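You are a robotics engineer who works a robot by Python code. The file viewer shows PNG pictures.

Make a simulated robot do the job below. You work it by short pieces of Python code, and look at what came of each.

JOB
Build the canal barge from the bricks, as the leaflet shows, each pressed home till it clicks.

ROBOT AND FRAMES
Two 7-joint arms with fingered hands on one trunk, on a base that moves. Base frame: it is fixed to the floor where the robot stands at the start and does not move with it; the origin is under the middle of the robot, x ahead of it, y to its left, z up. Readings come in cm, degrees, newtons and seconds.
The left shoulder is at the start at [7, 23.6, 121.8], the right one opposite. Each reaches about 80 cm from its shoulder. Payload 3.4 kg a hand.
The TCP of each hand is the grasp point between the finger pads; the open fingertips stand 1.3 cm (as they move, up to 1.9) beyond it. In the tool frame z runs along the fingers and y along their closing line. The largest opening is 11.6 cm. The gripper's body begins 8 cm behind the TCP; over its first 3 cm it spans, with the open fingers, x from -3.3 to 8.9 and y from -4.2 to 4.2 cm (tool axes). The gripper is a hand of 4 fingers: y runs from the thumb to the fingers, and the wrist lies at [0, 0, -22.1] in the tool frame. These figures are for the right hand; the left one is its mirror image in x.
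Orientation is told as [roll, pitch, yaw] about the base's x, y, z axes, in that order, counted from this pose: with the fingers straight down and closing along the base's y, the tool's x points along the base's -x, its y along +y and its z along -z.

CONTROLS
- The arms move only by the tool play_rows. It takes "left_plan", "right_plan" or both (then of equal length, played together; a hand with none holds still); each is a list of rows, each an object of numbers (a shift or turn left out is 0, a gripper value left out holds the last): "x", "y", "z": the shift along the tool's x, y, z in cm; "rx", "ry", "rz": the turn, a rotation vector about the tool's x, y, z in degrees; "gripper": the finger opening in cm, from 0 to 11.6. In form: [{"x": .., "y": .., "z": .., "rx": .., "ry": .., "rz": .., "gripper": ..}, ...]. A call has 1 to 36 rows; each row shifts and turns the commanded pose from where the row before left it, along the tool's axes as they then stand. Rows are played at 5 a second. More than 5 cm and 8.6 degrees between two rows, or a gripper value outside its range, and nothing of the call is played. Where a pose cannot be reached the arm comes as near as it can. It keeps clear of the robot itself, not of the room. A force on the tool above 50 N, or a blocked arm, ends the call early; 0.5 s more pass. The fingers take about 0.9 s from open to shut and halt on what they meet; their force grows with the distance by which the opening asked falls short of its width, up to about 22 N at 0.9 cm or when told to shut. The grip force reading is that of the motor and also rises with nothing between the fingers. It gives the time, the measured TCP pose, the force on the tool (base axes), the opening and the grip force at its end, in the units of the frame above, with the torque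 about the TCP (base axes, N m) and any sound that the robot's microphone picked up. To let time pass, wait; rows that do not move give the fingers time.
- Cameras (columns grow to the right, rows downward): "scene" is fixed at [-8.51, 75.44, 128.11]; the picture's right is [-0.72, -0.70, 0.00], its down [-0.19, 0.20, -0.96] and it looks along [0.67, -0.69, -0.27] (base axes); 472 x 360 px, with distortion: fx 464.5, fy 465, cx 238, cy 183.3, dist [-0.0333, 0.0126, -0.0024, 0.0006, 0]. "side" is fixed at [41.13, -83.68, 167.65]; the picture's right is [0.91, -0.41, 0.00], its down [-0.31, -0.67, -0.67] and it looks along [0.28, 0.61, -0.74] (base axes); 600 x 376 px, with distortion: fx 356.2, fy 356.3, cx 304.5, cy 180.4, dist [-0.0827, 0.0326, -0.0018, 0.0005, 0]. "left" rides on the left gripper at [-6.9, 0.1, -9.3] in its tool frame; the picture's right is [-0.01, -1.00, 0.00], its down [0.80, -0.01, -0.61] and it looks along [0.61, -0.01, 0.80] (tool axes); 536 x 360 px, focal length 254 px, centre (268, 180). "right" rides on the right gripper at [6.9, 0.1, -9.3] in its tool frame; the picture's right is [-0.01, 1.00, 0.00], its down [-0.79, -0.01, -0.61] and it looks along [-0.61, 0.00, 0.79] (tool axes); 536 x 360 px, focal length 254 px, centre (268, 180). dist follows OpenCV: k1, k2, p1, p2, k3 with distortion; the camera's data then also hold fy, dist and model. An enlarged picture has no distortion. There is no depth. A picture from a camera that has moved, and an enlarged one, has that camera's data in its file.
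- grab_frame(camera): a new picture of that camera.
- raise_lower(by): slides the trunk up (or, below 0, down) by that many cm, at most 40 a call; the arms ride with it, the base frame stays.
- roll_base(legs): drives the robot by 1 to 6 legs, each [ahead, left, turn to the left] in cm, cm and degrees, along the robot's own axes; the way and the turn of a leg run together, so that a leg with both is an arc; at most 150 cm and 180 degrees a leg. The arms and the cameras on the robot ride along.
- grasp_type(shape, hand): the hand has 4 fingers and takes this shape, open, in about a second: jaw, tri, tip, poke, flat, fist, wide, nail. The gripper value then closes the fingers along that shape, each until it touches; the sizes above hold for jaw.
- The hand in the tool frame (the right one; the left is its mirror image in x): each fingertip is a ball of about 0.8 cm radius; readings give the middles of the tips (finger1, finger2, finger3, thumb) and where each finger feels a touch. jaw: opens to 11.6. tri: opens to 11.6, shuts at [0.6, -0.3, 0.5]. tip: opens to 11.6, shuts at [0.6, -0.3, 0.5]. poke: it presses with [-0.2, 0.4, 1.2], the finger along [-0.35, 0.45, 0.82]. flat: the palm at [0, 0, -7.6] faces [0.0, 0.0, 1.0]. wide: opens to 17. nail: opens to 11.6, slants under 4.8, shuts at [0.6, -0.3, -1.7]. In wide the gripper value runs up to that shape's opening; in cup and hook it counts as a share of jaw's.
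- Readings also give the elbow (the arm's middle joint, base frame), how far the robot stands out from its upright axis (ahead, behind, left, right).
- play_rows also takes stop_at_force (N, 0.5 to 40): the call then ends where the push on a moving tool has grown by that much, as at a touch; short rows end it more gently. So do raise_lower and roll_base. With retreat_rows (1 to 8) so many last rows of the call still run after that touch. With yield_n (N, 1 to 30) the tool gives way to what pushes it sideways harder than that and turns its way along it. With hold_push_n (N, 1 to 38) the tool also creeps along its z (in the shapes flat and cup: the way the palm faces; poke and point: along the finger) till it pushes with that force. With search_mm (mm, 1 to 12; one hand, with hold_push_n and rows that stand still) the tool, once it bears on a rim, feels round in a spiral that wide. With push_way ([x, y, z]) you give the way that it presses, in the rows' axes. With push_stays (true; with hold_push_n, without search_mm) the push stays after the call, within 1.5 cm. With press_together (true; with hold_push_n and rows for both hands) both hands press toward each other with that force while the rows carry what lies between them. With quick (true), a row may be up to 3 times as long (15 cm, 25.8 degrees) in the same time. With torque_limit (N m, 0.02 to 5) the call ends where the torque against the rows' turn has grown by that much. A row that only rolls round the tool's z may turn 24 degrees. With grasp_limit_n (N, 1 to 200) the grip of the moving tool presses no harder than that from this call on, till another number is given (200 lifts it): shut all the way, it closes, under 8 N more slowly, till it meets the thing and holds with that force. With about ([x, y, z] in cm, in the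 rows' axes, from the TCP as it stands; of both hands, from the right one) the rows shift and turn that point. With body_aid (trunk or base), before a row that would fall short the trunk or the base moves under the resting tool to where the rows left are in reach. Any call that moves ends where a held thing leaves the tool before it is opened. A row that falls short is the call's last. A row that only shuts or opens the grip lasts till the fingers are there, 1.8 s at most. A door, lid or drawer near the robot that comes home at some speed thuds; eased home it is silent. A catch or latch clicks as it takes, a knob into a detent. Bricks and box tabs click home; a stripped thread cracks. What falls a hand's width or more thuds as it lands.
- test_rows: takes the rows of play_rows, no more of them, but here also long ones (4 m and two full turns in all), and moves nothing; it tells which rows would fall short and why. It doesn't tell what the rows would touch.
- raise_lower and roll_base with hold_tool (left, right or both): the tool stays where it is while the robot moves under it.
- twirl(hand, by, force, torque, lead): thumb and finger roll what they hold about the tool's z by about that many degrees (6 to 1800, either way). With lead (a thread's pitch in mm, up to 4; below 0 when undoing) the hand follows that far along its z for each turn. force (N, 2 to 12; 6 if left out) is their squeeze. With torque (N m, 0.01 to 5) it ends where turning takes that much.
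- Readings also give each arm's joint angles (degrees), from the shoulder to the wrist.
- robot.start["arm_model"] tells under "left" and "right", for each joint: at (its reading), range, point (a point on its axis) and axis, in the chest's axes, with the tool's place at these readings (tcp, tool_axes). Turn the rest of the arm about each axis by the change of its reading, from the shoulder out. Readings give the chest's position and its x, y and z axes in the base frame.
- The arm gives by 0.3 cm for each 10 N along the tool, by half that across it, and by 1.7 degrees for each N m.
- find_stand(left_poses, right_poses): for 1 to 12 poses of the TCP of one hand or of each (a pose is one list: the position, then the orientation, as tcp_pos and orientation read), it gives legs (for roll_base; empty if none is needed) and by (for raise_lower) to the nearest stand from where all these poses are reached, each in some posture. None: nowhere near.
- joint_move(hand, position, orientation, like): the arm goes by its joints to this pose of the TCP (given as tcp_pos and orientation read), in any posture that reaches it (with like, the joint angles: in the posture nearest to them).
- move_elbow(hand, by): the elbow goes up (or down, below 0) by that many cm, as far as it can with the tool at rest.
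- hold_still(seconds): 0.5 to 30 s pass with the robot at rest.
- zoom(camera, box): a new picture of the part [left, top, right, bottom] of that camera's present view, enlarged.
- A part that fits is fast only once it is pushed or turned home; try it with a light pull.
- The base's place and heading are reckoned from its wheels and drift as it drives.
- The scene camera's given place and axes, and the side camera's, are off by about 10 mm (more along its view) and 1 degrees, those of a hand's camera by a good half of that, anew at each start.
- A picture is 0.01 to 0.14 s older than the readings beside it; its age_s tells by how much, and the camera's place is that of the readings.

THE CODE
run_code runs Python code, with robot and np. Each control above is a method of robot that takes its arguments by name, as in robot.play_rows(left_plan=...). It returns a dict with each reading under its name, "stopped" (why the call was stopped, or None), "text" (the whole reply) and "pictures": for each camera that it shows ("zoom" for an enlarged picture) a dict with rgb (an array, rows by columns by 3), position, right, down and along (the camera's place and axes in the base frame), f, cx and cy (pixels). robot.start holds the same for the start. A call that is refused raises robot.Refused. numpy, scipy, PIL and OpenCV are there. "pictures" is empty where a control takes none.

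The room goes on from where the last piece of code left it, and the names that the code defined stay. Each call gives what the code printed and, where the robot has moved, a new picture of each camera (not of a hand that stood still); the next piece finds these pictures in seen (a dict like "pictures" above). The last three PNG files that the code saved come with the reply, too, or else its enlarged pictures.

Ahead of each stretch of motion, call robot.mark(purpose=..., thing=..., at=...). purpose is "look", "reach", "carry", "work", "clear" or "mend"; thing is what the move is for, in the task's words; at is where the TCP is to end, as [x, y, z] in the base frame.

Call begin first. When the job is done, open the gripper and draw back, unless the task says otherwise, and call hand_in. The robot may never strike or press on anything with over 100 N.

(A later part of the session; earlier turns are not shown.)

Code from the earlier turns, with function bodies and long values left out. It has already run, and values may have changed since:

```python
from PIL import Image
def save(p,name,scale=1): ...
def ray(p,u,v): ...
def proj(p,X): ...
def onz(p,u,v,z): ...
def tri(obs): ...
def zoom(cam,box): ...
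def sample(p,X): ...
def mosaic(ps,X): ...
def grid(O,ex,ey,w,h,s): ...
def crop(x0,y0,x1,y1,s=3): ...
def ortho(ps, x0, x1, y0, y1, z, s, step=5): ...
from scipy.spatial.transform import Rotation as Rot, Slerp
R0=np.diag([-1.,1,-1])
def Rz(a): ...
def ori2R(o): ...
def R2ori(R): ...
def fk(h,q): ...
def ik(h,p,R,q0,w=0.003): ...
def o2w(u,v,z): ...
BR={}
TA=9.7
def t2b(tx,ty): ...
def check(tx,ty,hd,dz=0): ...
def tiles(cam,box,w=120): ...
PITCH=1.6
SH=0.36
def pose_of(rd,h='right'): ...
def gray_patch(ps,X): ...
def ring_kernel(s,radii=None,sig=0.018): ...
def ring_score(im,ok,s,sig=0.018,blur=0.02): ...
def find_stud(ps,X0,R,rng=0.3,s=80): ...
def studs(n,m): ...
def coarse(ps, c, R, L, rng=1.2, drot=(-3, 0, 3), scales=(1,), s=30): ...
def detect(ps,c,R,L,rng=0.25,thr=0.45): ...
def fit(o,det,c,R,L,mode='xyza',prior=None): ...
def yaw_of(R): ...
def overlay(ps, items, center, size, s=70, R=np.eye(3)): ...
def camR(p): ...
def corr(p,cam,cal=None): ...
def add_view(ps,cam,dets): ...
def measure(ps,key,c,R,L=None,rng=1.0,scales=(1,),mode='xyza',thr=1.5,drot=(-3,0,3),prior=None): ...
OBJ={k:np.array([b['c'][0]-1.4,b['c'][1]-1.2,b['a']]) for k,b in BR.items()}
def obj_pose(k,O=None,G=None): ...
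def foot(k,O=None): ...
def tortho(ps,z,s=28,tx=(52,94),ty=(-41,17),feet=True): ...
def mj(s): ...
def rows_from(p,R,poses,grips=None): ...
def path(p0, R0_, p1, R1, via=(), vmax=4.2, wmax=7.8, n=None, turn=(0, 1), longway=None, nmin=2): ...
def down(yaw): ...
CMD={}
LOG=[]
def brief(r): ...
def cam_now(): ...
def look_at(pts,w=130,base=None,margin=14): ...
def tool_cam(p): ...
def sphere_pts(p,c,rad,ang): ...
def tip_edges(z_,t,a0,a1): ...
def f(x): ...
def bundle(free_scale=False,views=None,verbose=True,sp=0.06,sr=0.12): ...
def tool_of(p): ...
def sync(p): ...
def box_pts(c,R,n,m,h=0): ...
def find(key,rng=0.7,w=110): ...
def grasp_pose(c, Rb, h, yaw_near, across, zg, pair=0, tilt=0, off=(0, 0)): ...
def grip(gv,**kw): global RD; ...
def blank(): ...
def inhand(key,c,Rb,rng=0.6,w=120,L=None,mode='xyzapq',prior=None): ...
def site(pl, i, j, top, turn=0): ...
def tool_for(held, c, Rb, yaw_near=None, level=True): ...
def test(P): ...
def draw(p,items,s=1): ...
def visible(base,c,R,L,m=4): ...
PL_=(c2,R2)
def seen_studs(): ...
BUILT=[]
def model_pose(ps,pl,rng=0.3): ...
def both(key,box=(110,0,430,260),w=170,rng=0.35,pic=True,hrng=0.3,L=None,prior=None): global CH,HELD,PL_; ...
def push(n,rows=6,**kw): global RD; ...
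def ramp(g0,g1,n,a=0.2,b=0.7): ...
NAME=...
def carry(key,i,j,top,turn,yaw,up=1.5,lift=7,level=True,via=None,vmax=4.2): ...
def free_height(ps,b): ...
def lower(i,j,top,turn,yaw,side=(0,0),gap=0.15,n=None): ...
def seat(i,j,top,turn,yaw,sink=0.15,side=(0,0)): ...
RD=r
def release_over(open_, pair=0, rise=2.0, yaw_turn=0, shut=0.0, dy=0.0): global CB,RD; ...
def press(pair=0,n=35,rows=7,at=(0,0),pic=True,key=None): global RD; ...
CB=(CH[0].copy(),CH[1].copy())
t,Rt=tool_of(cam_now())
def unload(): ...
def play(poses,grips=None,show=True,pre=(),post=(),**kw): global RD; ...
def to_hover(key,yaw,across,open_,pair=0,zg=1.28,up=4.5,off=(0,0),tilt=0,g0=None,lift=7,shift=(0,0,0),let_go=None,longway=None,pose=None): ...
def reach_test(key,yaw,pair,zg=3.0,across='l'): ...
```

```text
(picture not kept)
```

```python
SHO=np.array([46.5,-20.1,122.0])
def wd(P): return np.array([np.linalg.norm(p+[0,0,22.1]-SHO) for p,_ in P])
def trip(p,R,ph,Rg,zt,nend=1,turn=(0.1,0.95),longway=None,vmax=4.3):
    # up, across and down in one curve; it bows outward where it would pass too near the shoulder
    u0,u1=p[:2]-SHO[:2],ph[:2]-SHO[:2]; mid=(p[:2]+ph[:2])/2; out=(mid-SHO[:2])/np.linalg.norm(mid-SHO[:2])
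    for bow in (0,4,8,12,16,22,28,36):
        via=[np.r_[p[:2],zt]]*2+([np.r_[mid+out*bow,zt]] if bow else [])+[np.r_[ph[:2],zt]]*nend
        P=path(p,R,ph,Rg,via=via,turn=turn,longway=longway,vmax=vmax); d=wd(P)
        if d.min()>min(27,min(d[0],d[-1])-1.5): break
    return P
def to_hover(key,yaw,across,open_,pair=0,zg=1.28,up=4.5,off=(0,0),tilt=0,g0=None,lift=5,shift=(0,0,0),let_go=None,longway=None,pose=None,dry=False):
    c,Rb=pose or obj_pose(key); pg,Rg=grasp_pose(c,Rb,BR[key]['h'],yaw,across,zg,pair,tilt,off); ph=pg+[0,0,up]+np.array(shift)
    pa,R=CMD['right']; unload(); p,R=CMD['right']; pre=[]; gs=[]
    if let_go is not None:
        pre=[(p+(pa-p)*s_,R) for s_ in (.4,.75,.9,1.0)]; gs=[let_go]*4; p=pa; g0=let_go
    P=trip(p,R,ph,Rg,max(p[2],ph[2])+lift,longway=longway)
    tr=robot.test_rows(right_plan=rows_from(*CMD['right'],pre+P+[(pg,Rg)]))['text']
    if dry or not tr.startswith('every row'): CMD['right']=(pa,R); raise RuntimeError(f'{len(pre+P)} rows: '+tr)
    robot.mark(purpose='reach',thing=NAME[key],at=pg.round(1).tolist())
    return play(pre+P,gs+ramp(g0,open_,len(P)))
to_hover('k4',131,'l',4.3,pair=1,zg=1.92+1.1,up=2.5,let_go=4.6)
c,Rb,ps=find('k4')
save(zoom('scene',[205,160,285,220]),'b.png',2); blank()
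```

```text
time_s: 67.2 | right_tcp_pos: [79.72, -12.82, 92.14] | right_orientation: [-0.6, 0.3, 131.7] | right_contact_force: [0.0, -0.6, 0.5] | right_wrist_torque: [-0.02, -0.01, -0.01] | right_finger_gap: 4.3 | right_grip_force: 0.1 | right_fingertips: [[1.84, 3.0, 0.48], [-1.85, 3.0, 0.48], [-1.97, -2.87, 0.52], [1.76, -2.98, 0.54]] | right_joint angles: [-47.5, 63.4, 44.8, 118.5, -109.1, 93.4, 23.7] | right joints allow a turn about the tool's z of: [160.0, -190.0]
   reading - command [ 0.02 -0.19 -0.08] [ 0.18 -0.65 -0.07]
k4 studs 8 at [ 80.59 -14.05  88.49] yaw -143.69 vs map [-0.37 -0.    0.01] -5.47 res 0.0034
at 67 s; pictures: scene, right, side, b.png, a.png
```

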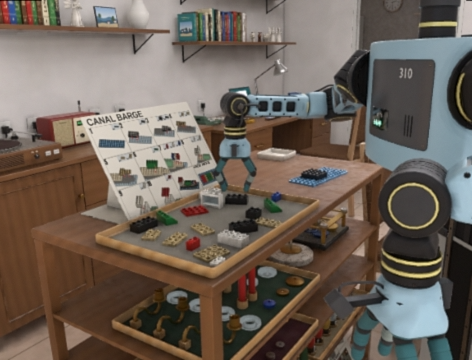

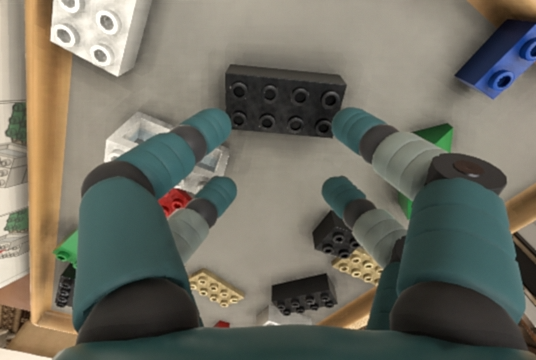

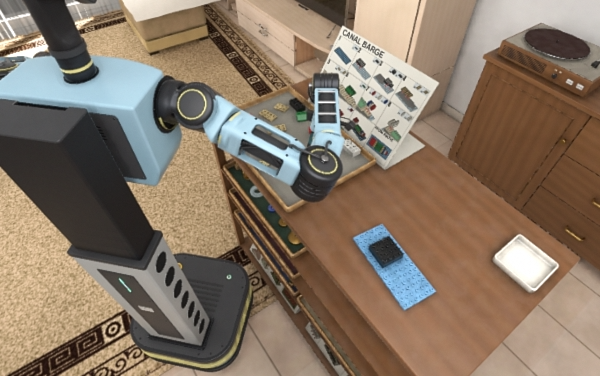

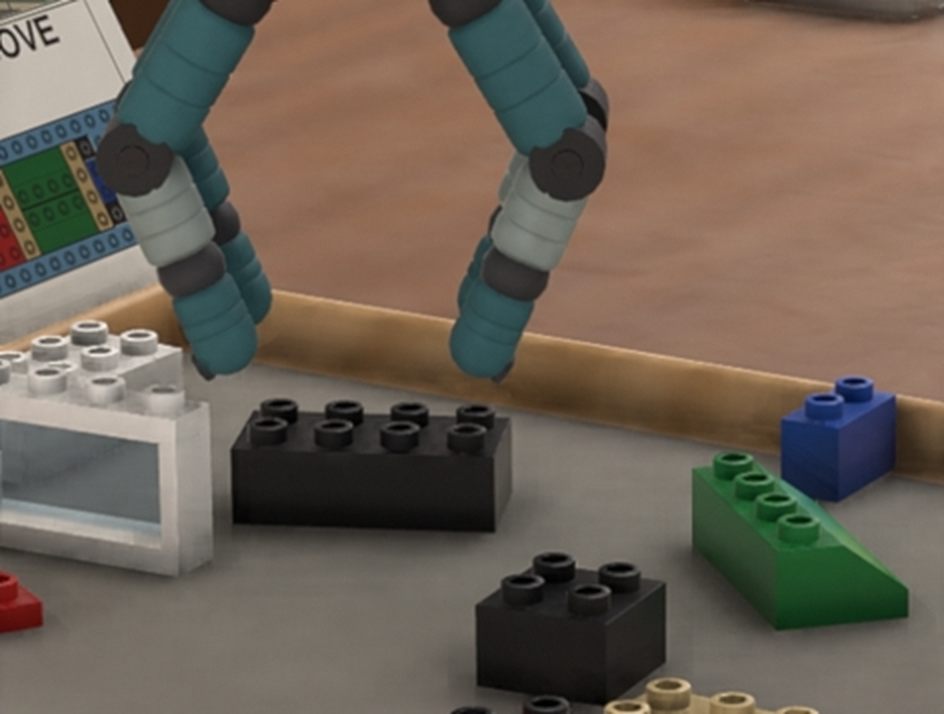

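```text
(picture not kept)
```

```python
OBJ['k4']=np.array([c[0],c[1],yaw_of(Rb)])
RD['right_contact_force']=[0,0,0]
to_hover('k2',155,'l',4.3,pair=1,zg=1.92+1.1,up=2.0,g0=4.3,lift=2.0)
c,Rb,ps=find('k2')
save(zoom('scene',[200,180,280,240]),'b.png',2); blank()
```

```text
time_s: 69.4 | right_tcp_pos: [62.43, 0.73, 91.64] | right_orientation: [0.0, -0.3, 155.7] | right_contact_force: [-0.1, -0.2, -0.7] | right_wrist_torque: [0.01, 0.0, -0.02] | right_finger_gap: 4.3 | right_grip_force: 0.0 | right_fingertips: [[1.84, 3.0, 0.48], [-1.85, 3.0, 0.48], [-1.97, -2.87, 0.52], [1.76, -2.98, 0.54]] | right_joint angles: [-52.7, 113.4, 31.3, 135.0, -96.5, 64.0, 53.3] | right joints allow a turn about the tool's z of: [120.0, -220.0]
   reading - command [-0.04 -0.12 -0.08] [0.12 0.27 0.02]
k2 studs 8 at [64.36  0.14 88.55] yaw -114.32 vs map [0.15 0.07 0.07] -0.01 res 0.0034
at 69 s; pictures: scene, right, side, b.png, a.png
```

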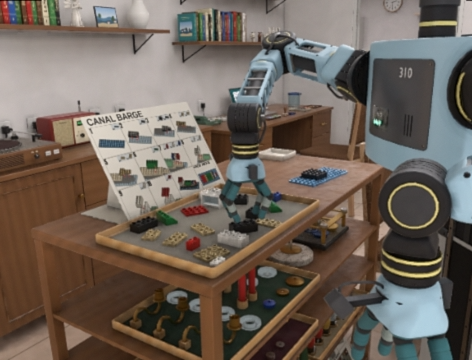

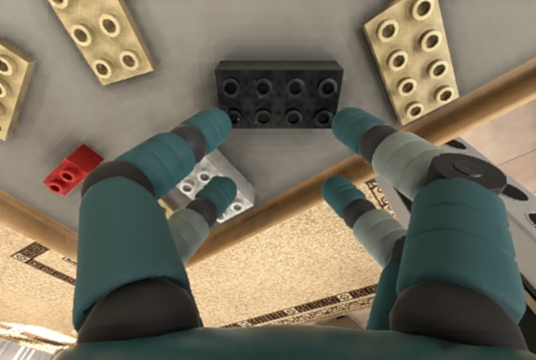

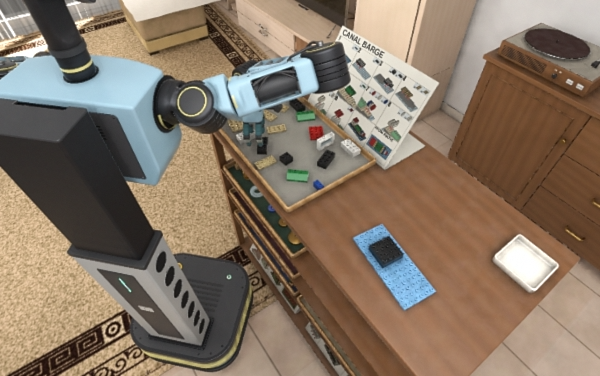

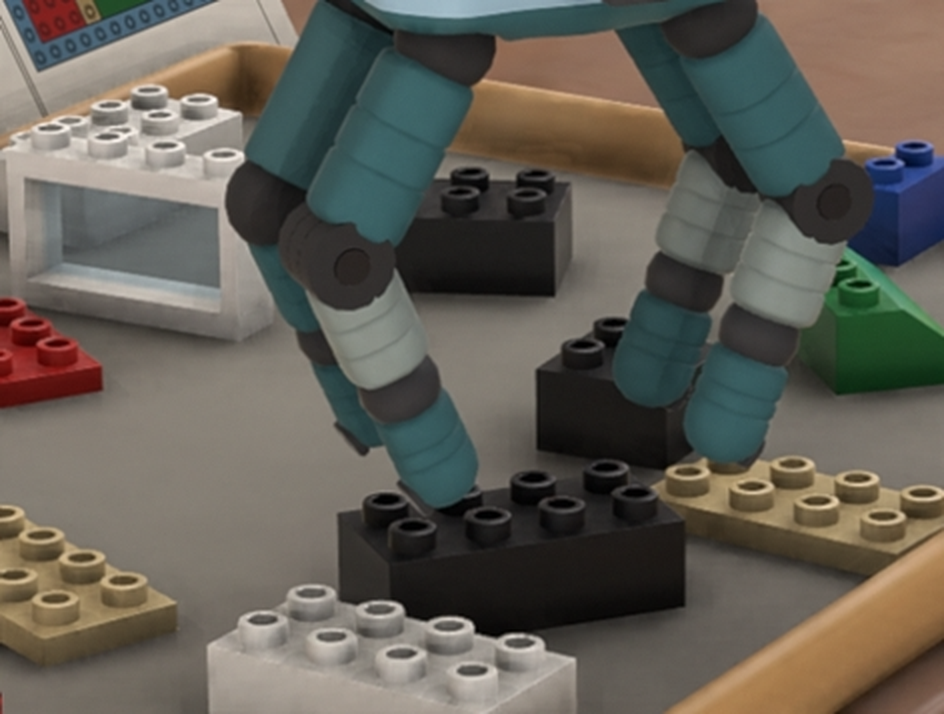

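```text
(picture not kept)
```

```python
def descend(key,c,Rb,yaw,across,zg,pair,open_,off=(0,0),tilt=0,shift=(0,0,0),vmax=1.0):
    pg,Rg=grasp_pose(c,Rb,BR[key]['h'],yaw,across,zg,pair,tilt,off); pg=pg+np.array(shift); p,R=CMD['right']; top_=np.r_[pg[:2],p[2]]
    robot.mark(purpose='reach',thing=NAME[key],at=pg.round(2).tolist())
    P=path(p,R,pg,Rg,via=[top_,top_],vmax=vmax,turn=(0,.6),nmin=4)
    return play(P,[open_]*len(P))
descend('k2',c,Rb,155,'l',2.98,1,3.95)
HELD,ps=inhand('k2',c,Rb,mode='xyza')
save(zoom('scene',[215,200,265,238]),'b.png',2); save(zoom('right',[148,60,388,220]),'a.png',1.5)
```

```text
time_s: 70.7 | right_tcp_pos: [62.54, 1.01, 89.85] | right_orientation: [0.2, 0.0, 155.8] | right_contact_force: [-0.5, 0.4, 1.3] | right_wrist_torque: [-0.06, -0.02, -0.02] | right_finger_gap: 4.01 | right_grip_force: 0.1 | right_fingertips: [[1.89, 2.93, 0.57], [-1.83, 2.8, 0.39], [-1.94, -2.74, 0.37], [1.88, -2.81, 0.44]] | right_joint angles: [-53.5, 117.1, 27.7, 133.3, -97.9, 59.0, 54.7] | right joints allow a turn about the tool's z of: [120.0, -220.0]
   reading - command [-0.09  0.09  0.1 ] [-0.18  0.08  0.12]
held: studs 5 res 0.0041 in tool [1.92 0.03 1.31] lean [   0.      0.   -114.36] world [64.37  0.06 88.59]
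at 71 s; pictures: scene, right, side, b.png, a.png
```

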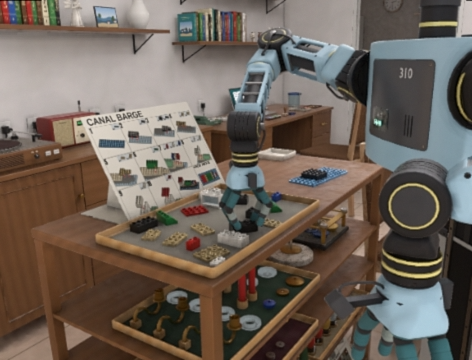

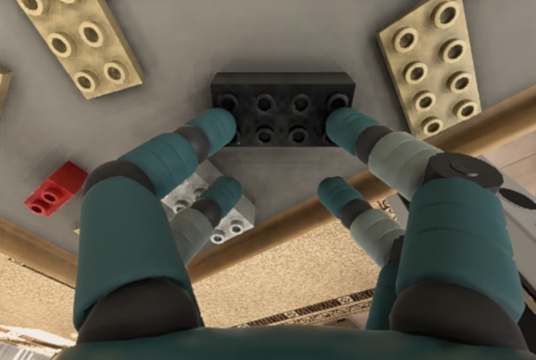

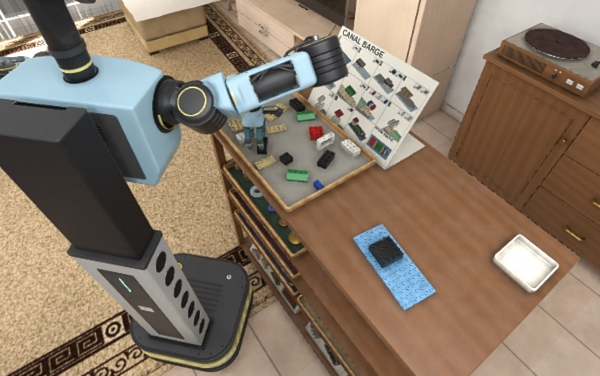

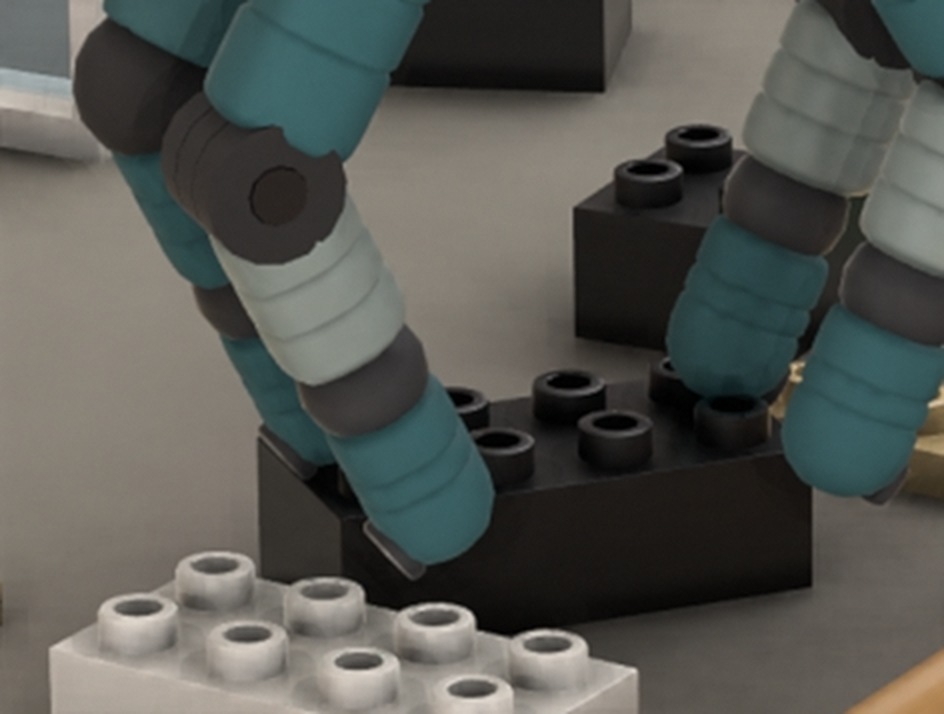

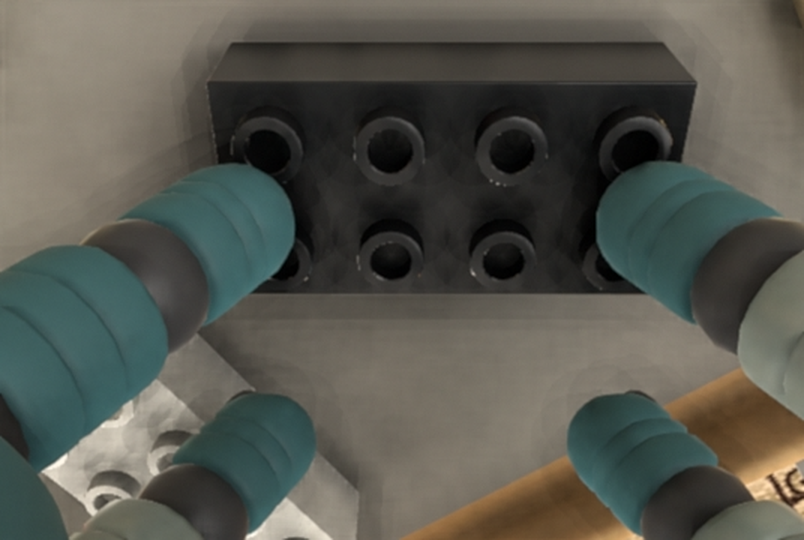

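```python
r=robot.play_rows(right_plan=[dict(z=0.0),dict(gripper=2.4)],hold_push_n=3,grasp_limit_n=10); RD=r; brief(r)
HELD,ps=inhand('k2',c,Rb,mode='xyza'); sync(ps[0]); unload()
ct,Rt=site(PL_,1.5,2.5,1.92,90)
robot.mark(purpose='carry',thing=NAME['k2'],at=np.round(ct+[0,1.9,1.2],1).tolist())
p,R=CMD['right']; play([(p+[0,0,h],R) for h in (0.4,1.1,1.9)])
t,R=tool_of(cam_now()); HELD,ps=inhand('k2',t+R@HELD[0],R@HELD[1],rng=0.3); sync(ps[0])
save(zoom('scene',[215,195,265,233]),'b.png',2); save(zoom('right',[148,60,388,220]),'a.png',1.5)
```

```text
time_s: 71.8 | right_tcp_pos: [62.58, 1.01, 89.81] | right_orientation: [0.1, 0.0, 155.8] | right_contact_force: [0.3, -0.2, -0.3] | right_mean force: [-0.83, 0.26, 2.62] | right_wrist_torque: [-0.05, 0.04, -0.03] | right_finger_gap: 3.04 | right_grip_force: 3.5 | right_fingertips: [[1.89, 2.27, 0.51], [-1.83, 2.03, 0.4], [-1.91, -2.02, 0.37], [1.82, -2.33, 0.44]] | right_joint angles: [-53.5, 117.1, 27.7, 133.3, -98.1, 58.9, 54.7] | right joints allow a turn about the tool's z of: [120.0, -220.0]
held: studs 6 res 0.0135 in tool [1.98 0.1  1.25] lean [   0.      0.   -113.83] world [64.44 -0.02 88.61]
time_s: 72.7 | right_tcp_pos: [62.56, 1.1, 89.82] | right_orientation: [0.1, -0.1, 155.8] | right_contact_force: [0.1, -0.4, 0.1] | right_wrist_torque: [-0.05, 0.0, 0.04] | right_finger_gap: 2.38 | right_grip_force: 0.0 | right_fingertips: [[1.88, 2.01, 0.4], [-1.94, 1.89, 0.41], [-1.85, -1.85, 0.34], [1.79, -1.97, 0.52]] | right_joint angles: [-53.5, 117.4, 27.8, 133.5, -98.0, 58.9, 55.1] | right joints allow a turn about the tool's z of: [120.0, -220.0] | stopped in row 2 (right hand): the held thing left the tool; the commanded pose is now the measured one
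   reading - command [-0.12  0.21 -1.96] [-0.01  0.08  0.06]
Traceback (most recent call last):
  File "code50", line 7, in <module>
    t,R=tool_of(cam_now()); HELD,ps=inhand('k2',t+R@HELD[0],R@HELD[1],rng=0.3); sync(ps[0])
                                    ~~~~~~^^^^^^^^^^^^^^^^^^^^^^^^^^^^^^^^^^^^
  File "code24", line 10, in inhand
    print('held: studs',len(m[2]),'res',round(m[3].mean(),4),'in tool',R.T@(m[0]-t),'lean',Rot.from_matrix(m[1]).as_euler('ZYX',degrees=True)[::-1],'world',m[0])
                            ~^^^
TypeError: 'NoneType' object is not subscriptable
at 73 s; pictures: scene, right, side, 476_zoom.png, 477_zoom.png, 478_zoom.png
```

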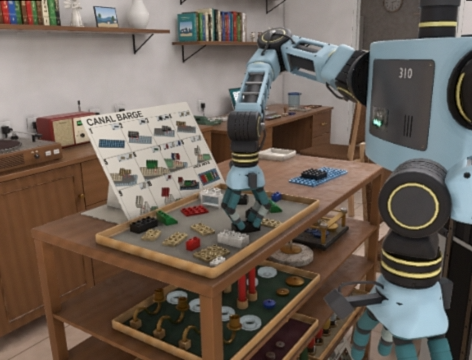

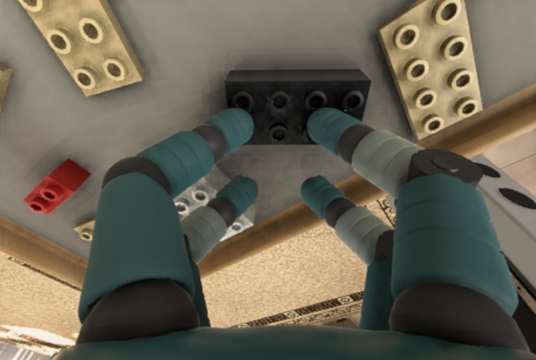

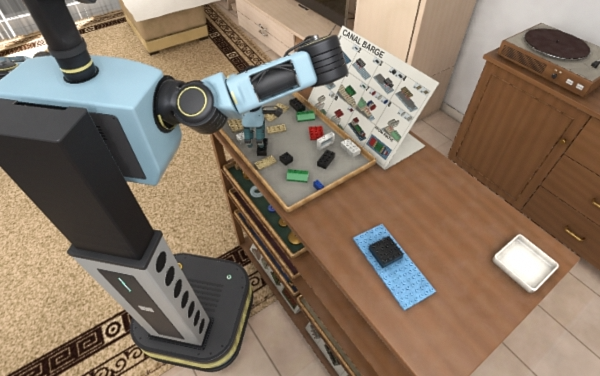

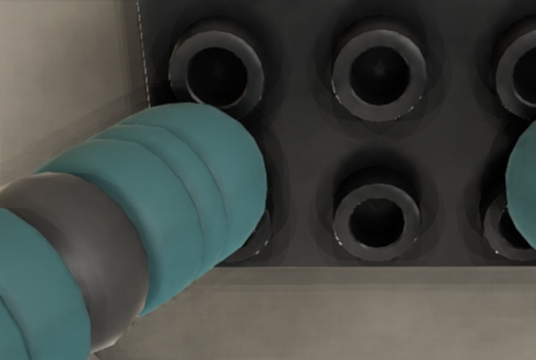

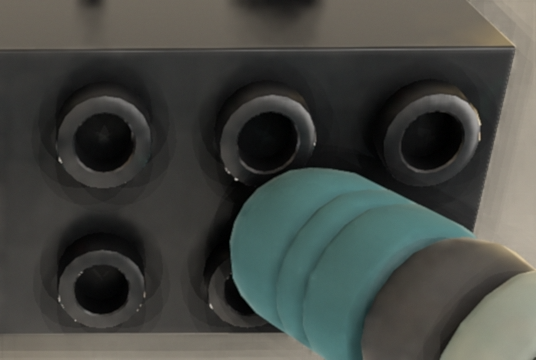

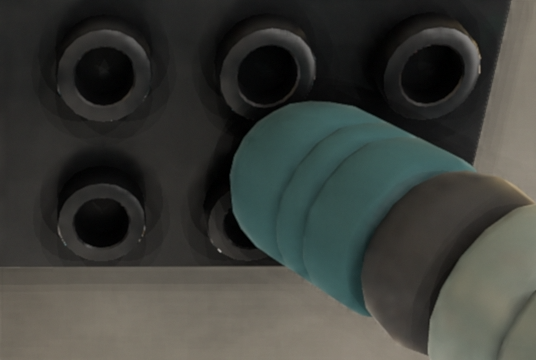

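```python
t,R=tool_of(cam_now()); HELD,ps=inhand('k2',c+R[:,1]*0.6,Rb,rng=0.6,mode='xyza'); t,R=sync(ps[0]); c,Rb=t+R@HELD[0],R@HELD[1]
pg,Rg=grasp_pose(c,Rb,1.92,155,'l',1.3,1)
# room for the idle pair: beside the white brick?
for yy in (4.35,3.2,2.1):
    q=pg+Rg@np.array([-1.9,-yy,0]); w=Rz(OBJ['w1'][2]).T@np.r_[q[:2]-OBJ['w1'][:2],0]; print(yy,q,'in white brick frame',w)
    q=pg+Rg@np.array([1.9,-yy,0]); w=Rz(OBJ['w1'][2]).T@np.r_[q[:2]-OBJ['w1'][:2],0]; print('  active',w)
    q=pg+Rg@np.array([-1.9,yy,0]); print('  other idle, table frame',Rz(TA).T@q)
    q=pg+Rg@np.array([1.9,yy,0]); w=Rz(OBJ['t3'][2]).T@np.r_[q[:2]-OBJ['t3'][:2],0]; print('  active vs t3',w)
blank()
```

```text
held: studs 5 res 0.0051 in tool [2.03 0.68 1.34] lean [   0.      0.   -113.76] world [64.09 -0.56 88.5 ]
4.35 [62.36  4.95 88.02] in white brick frame [-1.15  2.07  0.  ]
  active [-4.26  4.25  0.  ]
  other idle, table frame [ 57.51 -12.89  88.02]
  active vs t3 [-0.12 -2.58  0.  ]
3.2 [61.9   3.9  88.02] in white brick frame [-0.49  3.02  0.  ]
  active [-3.61  5.19  0.  ]
  other idle, table frame [ 58.14 -11.93  88.02]
  active vs t3 [-0.75 -3.54  0.  ]
2.1 [61.46  2.89 88.02] in white brick frame [0.14 3.92 0.  ]
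  active [-2.98  6.09  0.  ]
  other idle, table frame [ 58.75 -11.01  88.02]
  active vs t3 [-1.36 -4.46  0.  ]
at 73 s; pictures: a.png
```

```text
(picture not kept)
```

```python
pg=pg+Rg[:,1]*0.3
robot.mark(purpose='mend',thing=NAME['k2'],at=pg.round(2).tolist())
p,R=CMD['right']; p1=p+[0,0,.6]; p2=np.r_[pg[:2],p1[2]]
poses=[(p1,R),((p1+p2)/2,Rg),(p2,Rg),(p2,Rg),(p2,Rg)]+path(p2,Rg,pg,Rg,vmax=1.0)
play(poses,[2.4,6.8,6.8,6.8,6.8]+[6.8]*(len(poses)-5),grasp_limit_n=200)
grip(5.3)
HELD,ps=inhand('k2',c,Rb); sync(ps[0]); blank()
```

```text
time_s: 75.2 | right_tcp_pos: [62.25, -0.03, 88.0] | right_orientation: [-0.1, -0.3, 156.4] | right_contact_force: [0.3, -0.5, 0.3] | right_wrist_torque: [0.0, 0.01, 0.0] | right_finger_gap: 6.78 | right_grip_force: 0.1 | right_fingertips: [[1.9, 4.11, 0.47], [-1.86, 4.21, 0.49], [-1.88, -4.23, 0.44], [1.86, -4.21, 0.53]] | right_joint angles: [-54.6, 117.9, 24.3, 133.9, -101.9, 55.5, 56.4] | right joints allow a turn about the tool's z of: [120.0, -230.0]
   reading - command [ 0.02  0.04 -0.02] [0.21 0.23 0.16]
time_s: 76.7 | right_tcp_pos: [62.26, -0.05, 88.02] | right_orientation: [-0.1, 0.0, 156.4] | right_contact_force: [0.0, 0.3, 5.1] | right_mean force: [0.37, 0.21, 3.21] | right_wrist_torque: [-0.04, -0.08, 0.03] | right_finger_gap: 4.67 | right_grip_force: 1.7 | right_fingertips: [[1.83, 3.59, 0.55], [-1.94, 2.25, 0.45], [-1.95, -2.25, 0.43], [1.77, -3.39, 0.49]] | right_touch: [[1.87, 3.24, 0.56], -, -, [1.82, -3.01, 0.43]] | right_joint angles: [-54.3, 117.9, 24.4, 134.0, -101.8, 55.9, 56.4] | right joints allow a turn about the tool's z of: [120.0, -230.0]
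held: studs 8 res 0.0015 in tool [ 1.81  0.06 -0.35] lean [  -0.5     0.04 -113.42] world [63.96 -0.86 88.55]
at 77 s; pictures: scene, right, side, a.png
```

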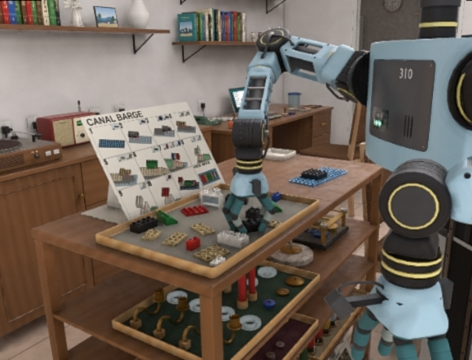

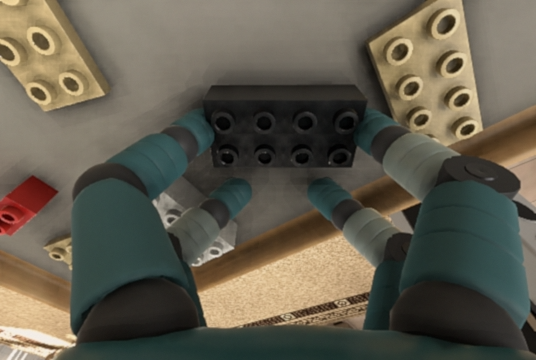

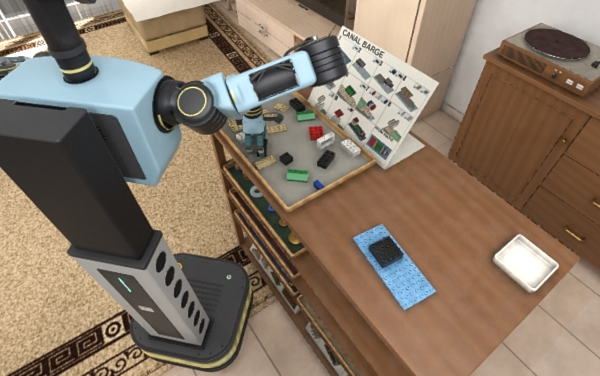

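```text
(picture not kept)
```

```python
def carry(key,i,j,top,turn,yaw,up=0.9,side=(0,0),lift=5,longway=None,zt=None):
    ct,Rt=site(PL_,i+side[0]/PITCH,j+side[1]/PITCH,top,turn); pt,Rt_=tool_for(HELD,ct,Rt,yaw); ph=pt+[0,0,SH+up]
    unload(); p,R=CMD['right']; zt=zt or max(p[2],ph[2])+lift
    P=trip(p,R,ph,Rt_,zt,nend=3,turn=(0.12,0.88),longway=longway)
    P=[(p+(P[0][0]-p)*0.4,R)]+P
    tr=robot.test_rows(right_plan=rows_from(p,R,P+[(pt,Rt_)]))['text']
    if not tr.startswith('every row'): raise RuntimeError(f'{len(P)} rows: '+tr)
    robot.mark(purpose='carry',thing=NAME[key],at=pt.round(1).tolist())
    return play(P)
def seat(i,j,top,turn,yaw,sink=0.1,side=(0,0)):
    ct,Rt=site(PL_,i+side[0]/PITCH,j+side[1]/PITCH,top+0.33,turn); pt,Rt_=tool_for(HELD,ct,Rt,yaw); p,R=CMD['right']
    h=p[2]-pt[2]
    if h<0.35: P=[(np.r_[pt[:2],max(p[2],pt[2]+0.06)],Rt_)]
    else:
        Rm=Slerp([0,1],Rot.from_matrix([R,Rt_]))(0.6).as_matrix()
        P=[(np.r_[p[:2]+.6*(pt-p)[:2],pt[2]+.75*h],Rm),(pt+[0,0,.5*h],Rt_),(pt+[0,0,.25*h],Rt_)]
    return play(P+[(pt+[0,0,0.02],Rt_),(pt-[0,0,sink],Rt_)])
carry('k2',1.5,2.5,1.92,90,94,side=(-0.6,0),lift=7)
both('k2',box=(60,0,476,260),w=180,rng=0.45,hrng=0.6); save(zoom('scene',[280,140,350,193]),'b.png',2)
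```

```text
time_s: 81.3 | right_tcp_pos: [79.24, -42.85, 89.68] | right_orientation: [0.1, 0.5, 94.0] | right_contact_force: [-0.2, 0.1, -0.4] | right_wrist_torque: [-0.03, 0.01, 0.01] | right_finger_gap: 4.96 | right_grip_force: 0.5 | right_fingertips: [[1.83, 3.59, 0.55], [-1.92, 2.94, 0.38], [-1.91, -2.92, 0.32], [1.77, -3.39, 0.49]] | right_touch: [[1.89, 3.26, 0.55], -, -, [1.82, -3.13, 0.46]] | right_joint angles: [-51.5, 27.0, 77.2, 101.6, -123.7, 102.3, 1.3] | right joints allow a turn about the tool's z of: [180.0, -170.0]
   reading - command [-0.12  0.01  0.05] [-0.01 -0.04  0.01]
model: studs 8 res 0.016 moved [ 0.08 -0.12 -0.2 ] lean [ -0.1    0.99 -85.69]
held: studs 8 res 0.0016 in tool [ 1.79  0.04 -0.27] lean [   0.85   -0.06 -175.76] world [ 79.31 -44.62  89.91]
brick at i,j,top 0.9710675515143761 2.388301444577781 3.142 turn [-90.06   0.05   1.84]
at 81 s; pictures: scene, right, side, a.png, b.png
```

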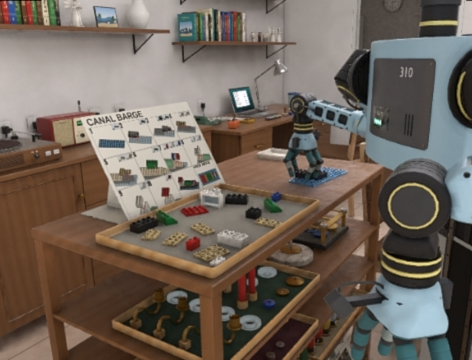

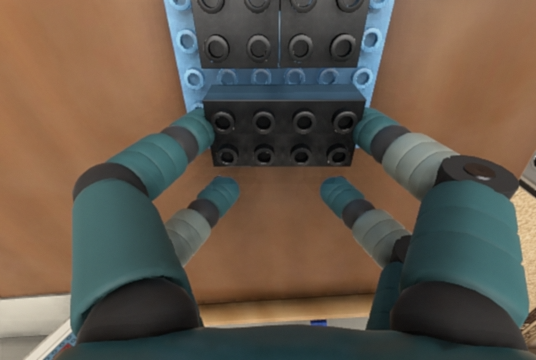

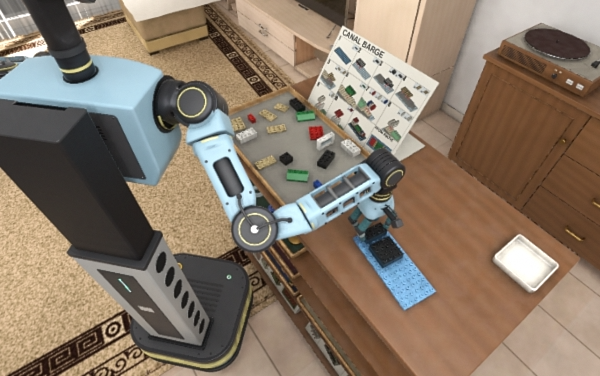

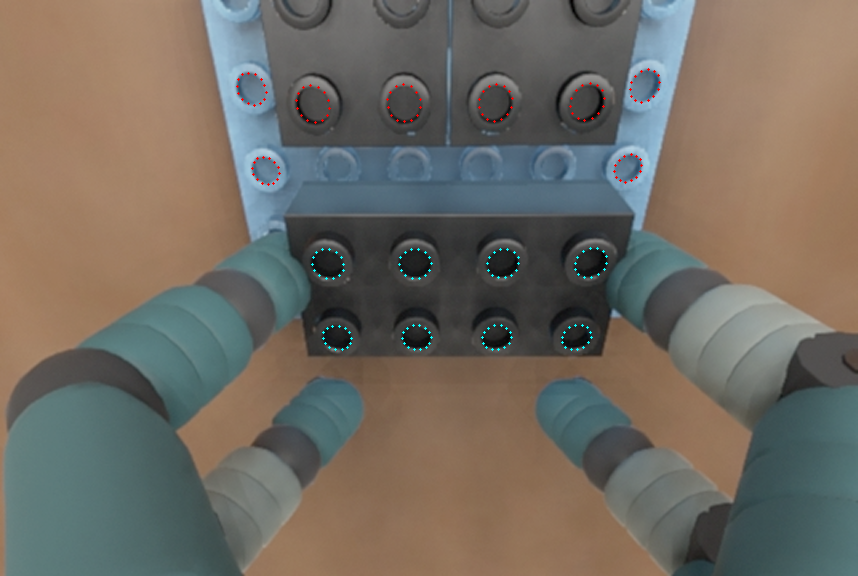

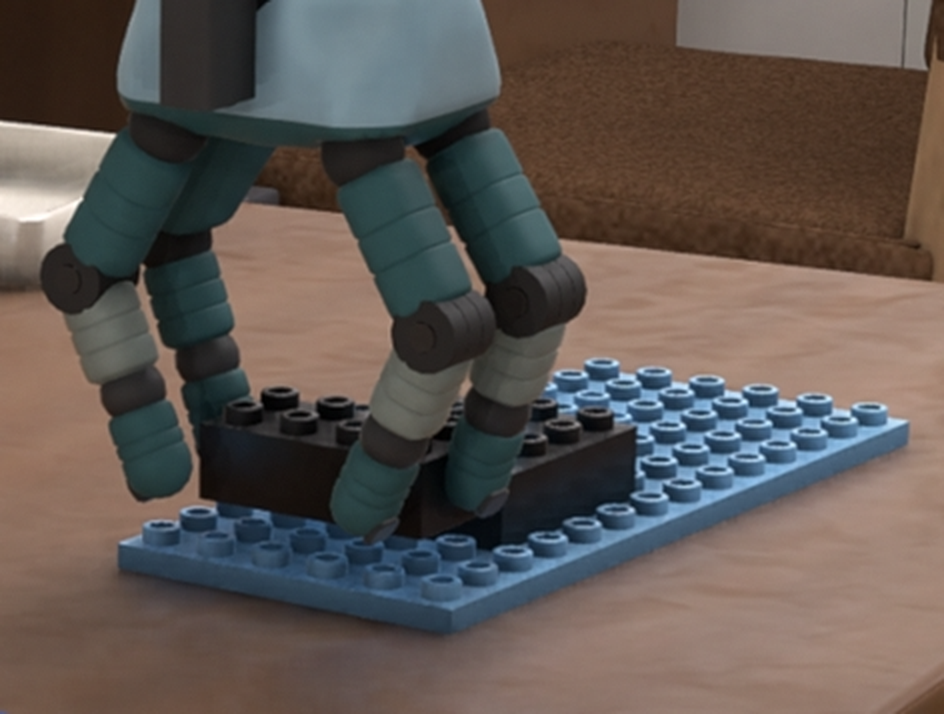

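```python
def model_pose(ps,pl,rng=0.3,verbose=False):
    base=cam_now(); L=seen_studs(); c,R=pl; R=Rz(yaw_of(R)); L=L[visible(base,c,R,L,2)]; o=ps[0]['position']
    det=detect(ps,c,R,L,rng,2.6)
    # fit about the middle of what is seen, with the plate level to within the readings' noise
    mid=L[[d[0] for d in det]].mean(0); L0=L-mid; cm=c+R@mid
    for it,lim in enumerate((0.08,0.03,0.02)):
        cm,R,res=fit(o,det,cm,Rz(yaw_of(R)),L0,'xyzapq',prior=[0,0,0,0,.06,.06]); det=[d for d,e in zip(det,res) if e<max(lim,2.5*np.median(res))]
        if it==0: det=detect(ps,cm,R,L0,0.1,2.4)
    cm,R,res=fit(o,det,cm,Rz(yaw_of(R)),L0,'xyzapq',prior=[0,0,0,0,.06,.06])
    if verbose:
        for d,e in zip(det,res): print(np.round(L[d[0]]/[1.6,1.6,1]+[6.5,2.5,0],2),round(d[2],1),round(e,3))
    return (cm-R@mid,R),L[[d[0] for d in det]],res
ps=[corr(p,'right') for p in tiles('right',[150,0,410,110],100)]
pl,Lv,res=model_pose(ps,PL_,0.3,True); print(pl[0],Rot.from_matrix(pl[1]).as_euler('ZYX',degrees=True))
Image.fromarray(draw(corr(zoom('right',[160,0,400,110]),'right'),[(pl[0],pl[1],seen_studs(),(255,0,0))],2.4)).save('a.png')
```

```text
[2. 0. 0.] 4.2 0.008
[2. 1. 0.] 3.0 0.009
[2. 2. 0.] 3.0 0.019
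[2. 3. 0.] 3.0 0.027
[2. 4. 0.] 3.0 0.009
[2. 5. 0.] 4.3 0.018
[3. 0. 0.] 3.9 0.009
[3.   1.   1.92] 3.7 0.012
[3.   2.   1.92] 3.7 0.012
[3.   4.   1.92] 3.4 0.016
[3. 5. 0.] 4.1 0.017
[ 80.13 -53.38  86.73] [-85.75  -0.11  -0.29]
at 81 s; pictures: a.png
```

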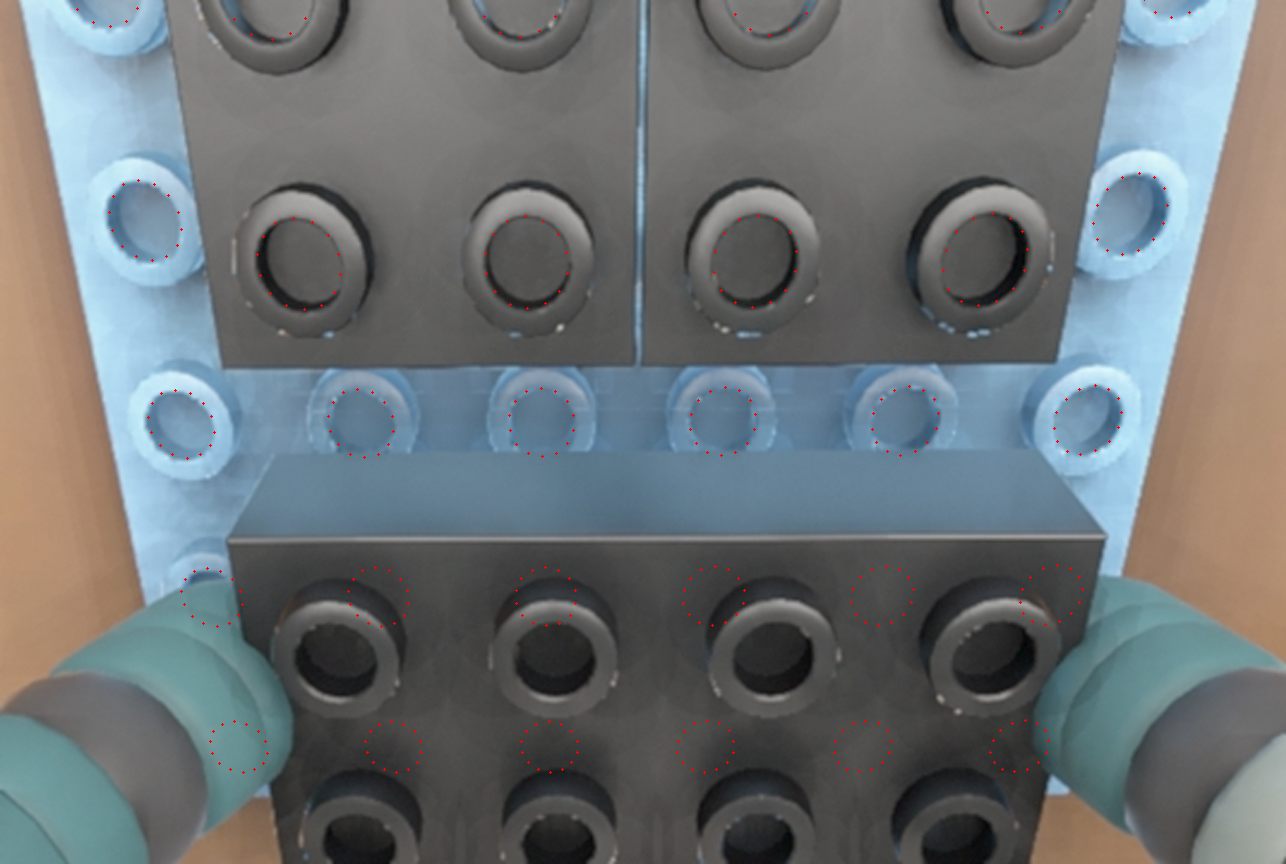

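```python
PL_=pl; sync(ps[0])
seat(1.5,2.5,1.92,90,94,side=(-0.03,0))
both('k2',box=(60,0,476,260),w=180); save(zoom('scene',[280,140,350,193]),'b.png',2)
```

```text
time_s: 82.5 | right_tcp_pos: [79.49, -43.44, 88.84] | right_orientation: [0.4, 0.2, 93.9] | right_contact_force: [-0.9, -0.3, 0.8] | right_wrist_torque: [-0.03, -0.03, 0.02] | right_finger_gap: 4.92 | right_grip_force: 0.4 | right_fingertips: [[1.83, 3.59, 0.55], [-1.92, 2.94, 0.38], [-1.91, -2.92, 0.32], [1.77, -3.39, 0.49]] | right_touch: [[1.91, 3.33, 0.52], -, -, [1.8, -3.1, 0.5]] | right_joint angles: [-51.4, 27.3, 76.8, 98.8, -123.7, 100.9, -0.4] | right joints allow a turn about the tool's z of: [190.0, -170.0]
   reading - command [0.03 0.14 0.24] [-0.39 -0.01 -0.07]
model: studs 12 res 0.009 moved [-0.   -0.01  0.05] lean [  0.04   0.02 -85.8 ]
held: studs 8 res 0.0021 in tool [ 1.8   0.05 -0.3 ] lean [  -0.36   -0.04 -175.73] world [ 79.44 -45.41  89.11]
brick at i,j,top 1.490788264525781 2.4351837407518837 2.328 turn [-89.93  -0.08  -0.35]
at 83 s; pictures: scene, right, side, a.png, b.png
```

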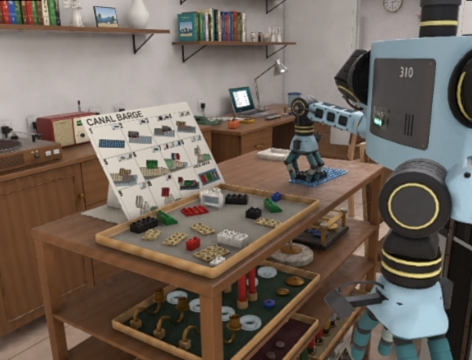

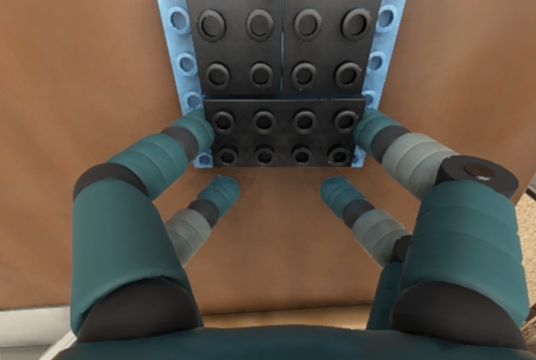

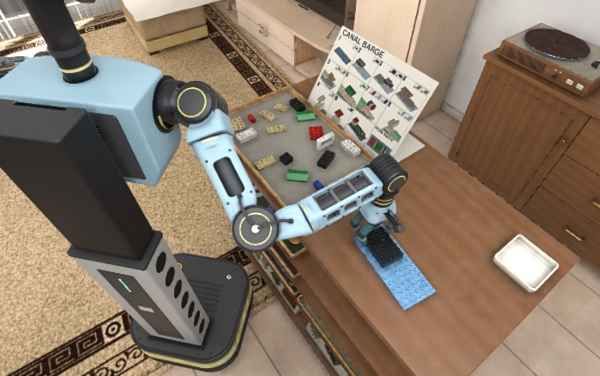

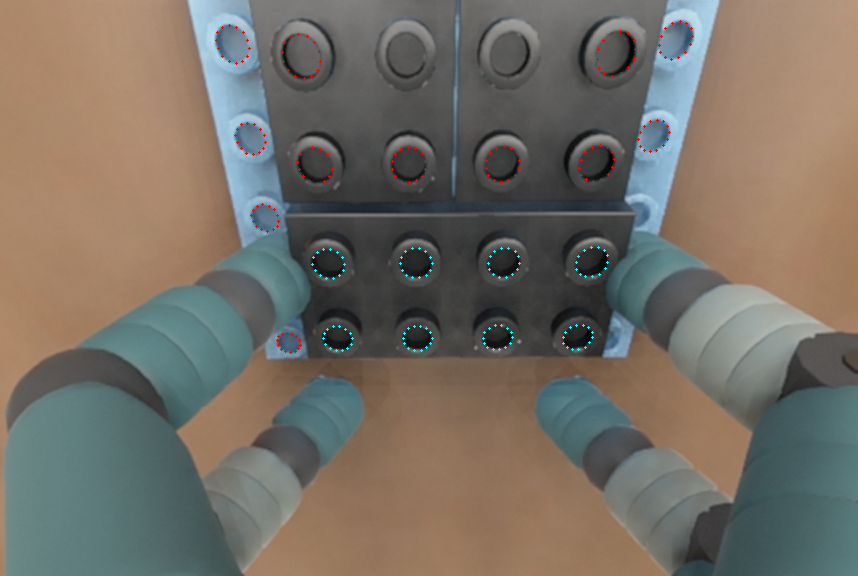

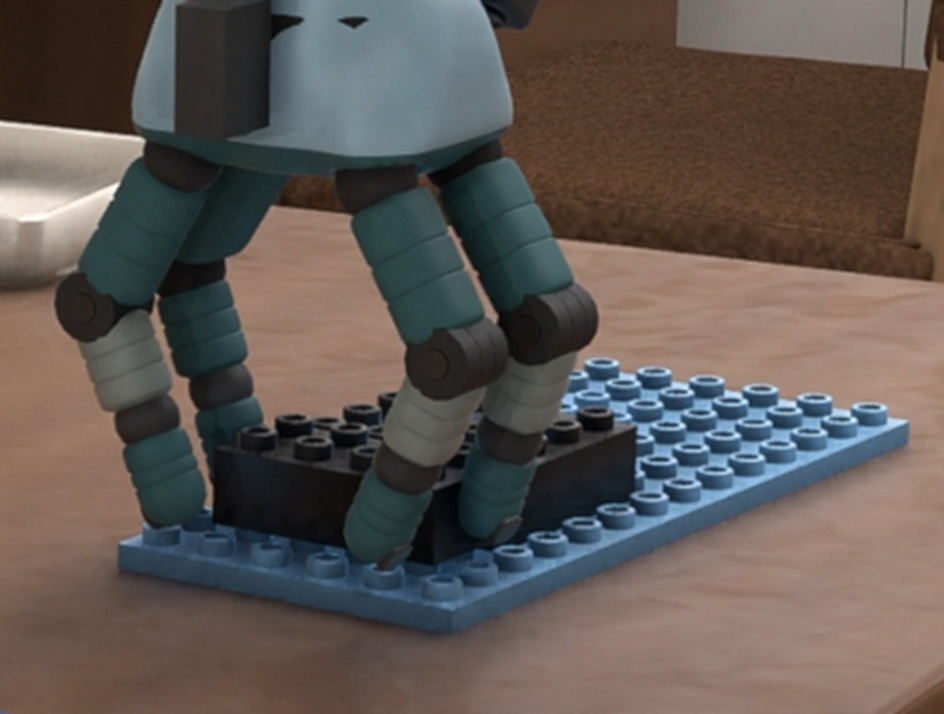

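```python
def let_go_over(tg,open_,pair=0,rise=2.2,fix=True,shut=0.0,yaw_turn=0,sink=0.1,wait=3):
    # last small correction, open, rise over the brick and shut above its middle
    global RD,CB
    i,j,top,turn,yaw=tg; ct,Rt=site(PL_,i,j,top+0.34,turn); pt,Rt_=tool_for(HELD,ct,Rt,yaw); unload(); p,R=CMD['right']; poses=[]; gs=[]
    if fix:
        p1=np.r_[pt[:2],p[2]]; p2=np.r_[pt[:2],min(p[2],pt[2]-sink)]; poses+=[(p1,Rt_),(p2,Rt_)]; gs+=[None,None]; p,R=p2,Rt_; CB=(ct,Rt)
    else: CB=(CH[0].copy(),CH[1].copy())
    poses+=[(p,R)]*wait; gs+=[open_]*wait
    R2=down(yaw_of(R@R0.T)+yaw_turn); tgt=CB[0]+[0,0,rise]-R2@np.array([1.9*pair,0,0])
    P=path(p,R,tgt,R2,via=[np.r_[p[:2],tgt[2]]]*2,vmax=1.5,nmin=3,turn=(0.3,1)); poses+=P; gs+=[open_]*len(P)
    return play(poses,gs,post=[dict(gripper=float(shut))])
def check_brick(key,rng=0.4,box=(60,0,476,260),L=None,pic=True):
    global HELD,CB
    t,Rt=tool_of(cam_now()); HELD=(Rt.T@(CB[0]-t),Rt.T@CB[1])
    both(key,box=box,w=180,hrng=rng,L=L,pic=pic,prior=[0,0,0.03,0.005,.01,.01]); CB=(CH[0].copy(),CH[1].copy())
def press(pair=0,n=35,rows=7,at=(0,0),clear=1.75):
    global RD
    t,R=CMD['right']; c=CB[0]+PL_[1]@np.array([at[0],at[1],0])
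    tips=np.array(RD['right_fingertips']); mid=tips[[0,3] if pair==1 else [1,2] if pair==-1 else [0,1,2,3]].mean(0)
    d=R.T@(c-t)-np.array([1.9*pair,0.6*mid[1],0]); print('shift',d)
    robot.mark(purpose='work',thing=NAME[KEY],at=np.round(t+R@d+[0,0,1.1],2).tolist())
    rws=[dict(x=float(d[0]),y=float(d[1]),z=float(max(d[2]-clear,0)))]+[dict(z=0.0) for _ in range(rows)]
    r=robot.play_rows(right_plan=rws,hold_push_n=n); RD=r; LOG.append(r); brief(r); return r
KEY='k2'
let_go_over((1.5,2.5,1.92,90,94),7.1,pair=1)
check_brick('k2')
```

```text
time_s: 89.3 | right_tcp_pos: [79.4, -43.43, 91.18] | right_orientation: [0.0, -0.2, 93.9] | right_contact_force: [-0.4, -0.1, -1.4] | right_wrist_torque: [0.0, 0.0, 0.0] | right_finger_gap: 0.0 | right_grip_force: 22.5 | right_fingertips: [[1.87, 0.77, 0.47], [-1.96, 0.56, 0.38], [-1.94, -0.48, 0.46], [1.87, -0.28, 0.24]] | right_joint angles: [-51.6, 28.0, 80.4, 100.7, -122.3, 104.7, 0.0] | right joints allow a turn about the tool's z of: [180.0, -170.0]
   reading - command [-0.02  0.09 -0.06] [0.2  0.01 0.03]
model: studs 13 res 0.0063 moved [ 0.02 -0.09 -0.18] lean [ -0.17   0.16 -85.57]
held: studs 4 res 0.0013 in tool [1.92 0.01 2.19] lean [ 0.03 -0.24  4.29] world [ 79.55 -45.52  88.88]
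brick at i,j,top 1.5019045162740587 2.4985720463577894 2.259 turn [89.86 -0.41 -0.13]
at 89 s; pictures: scene, right, side, a.png
```

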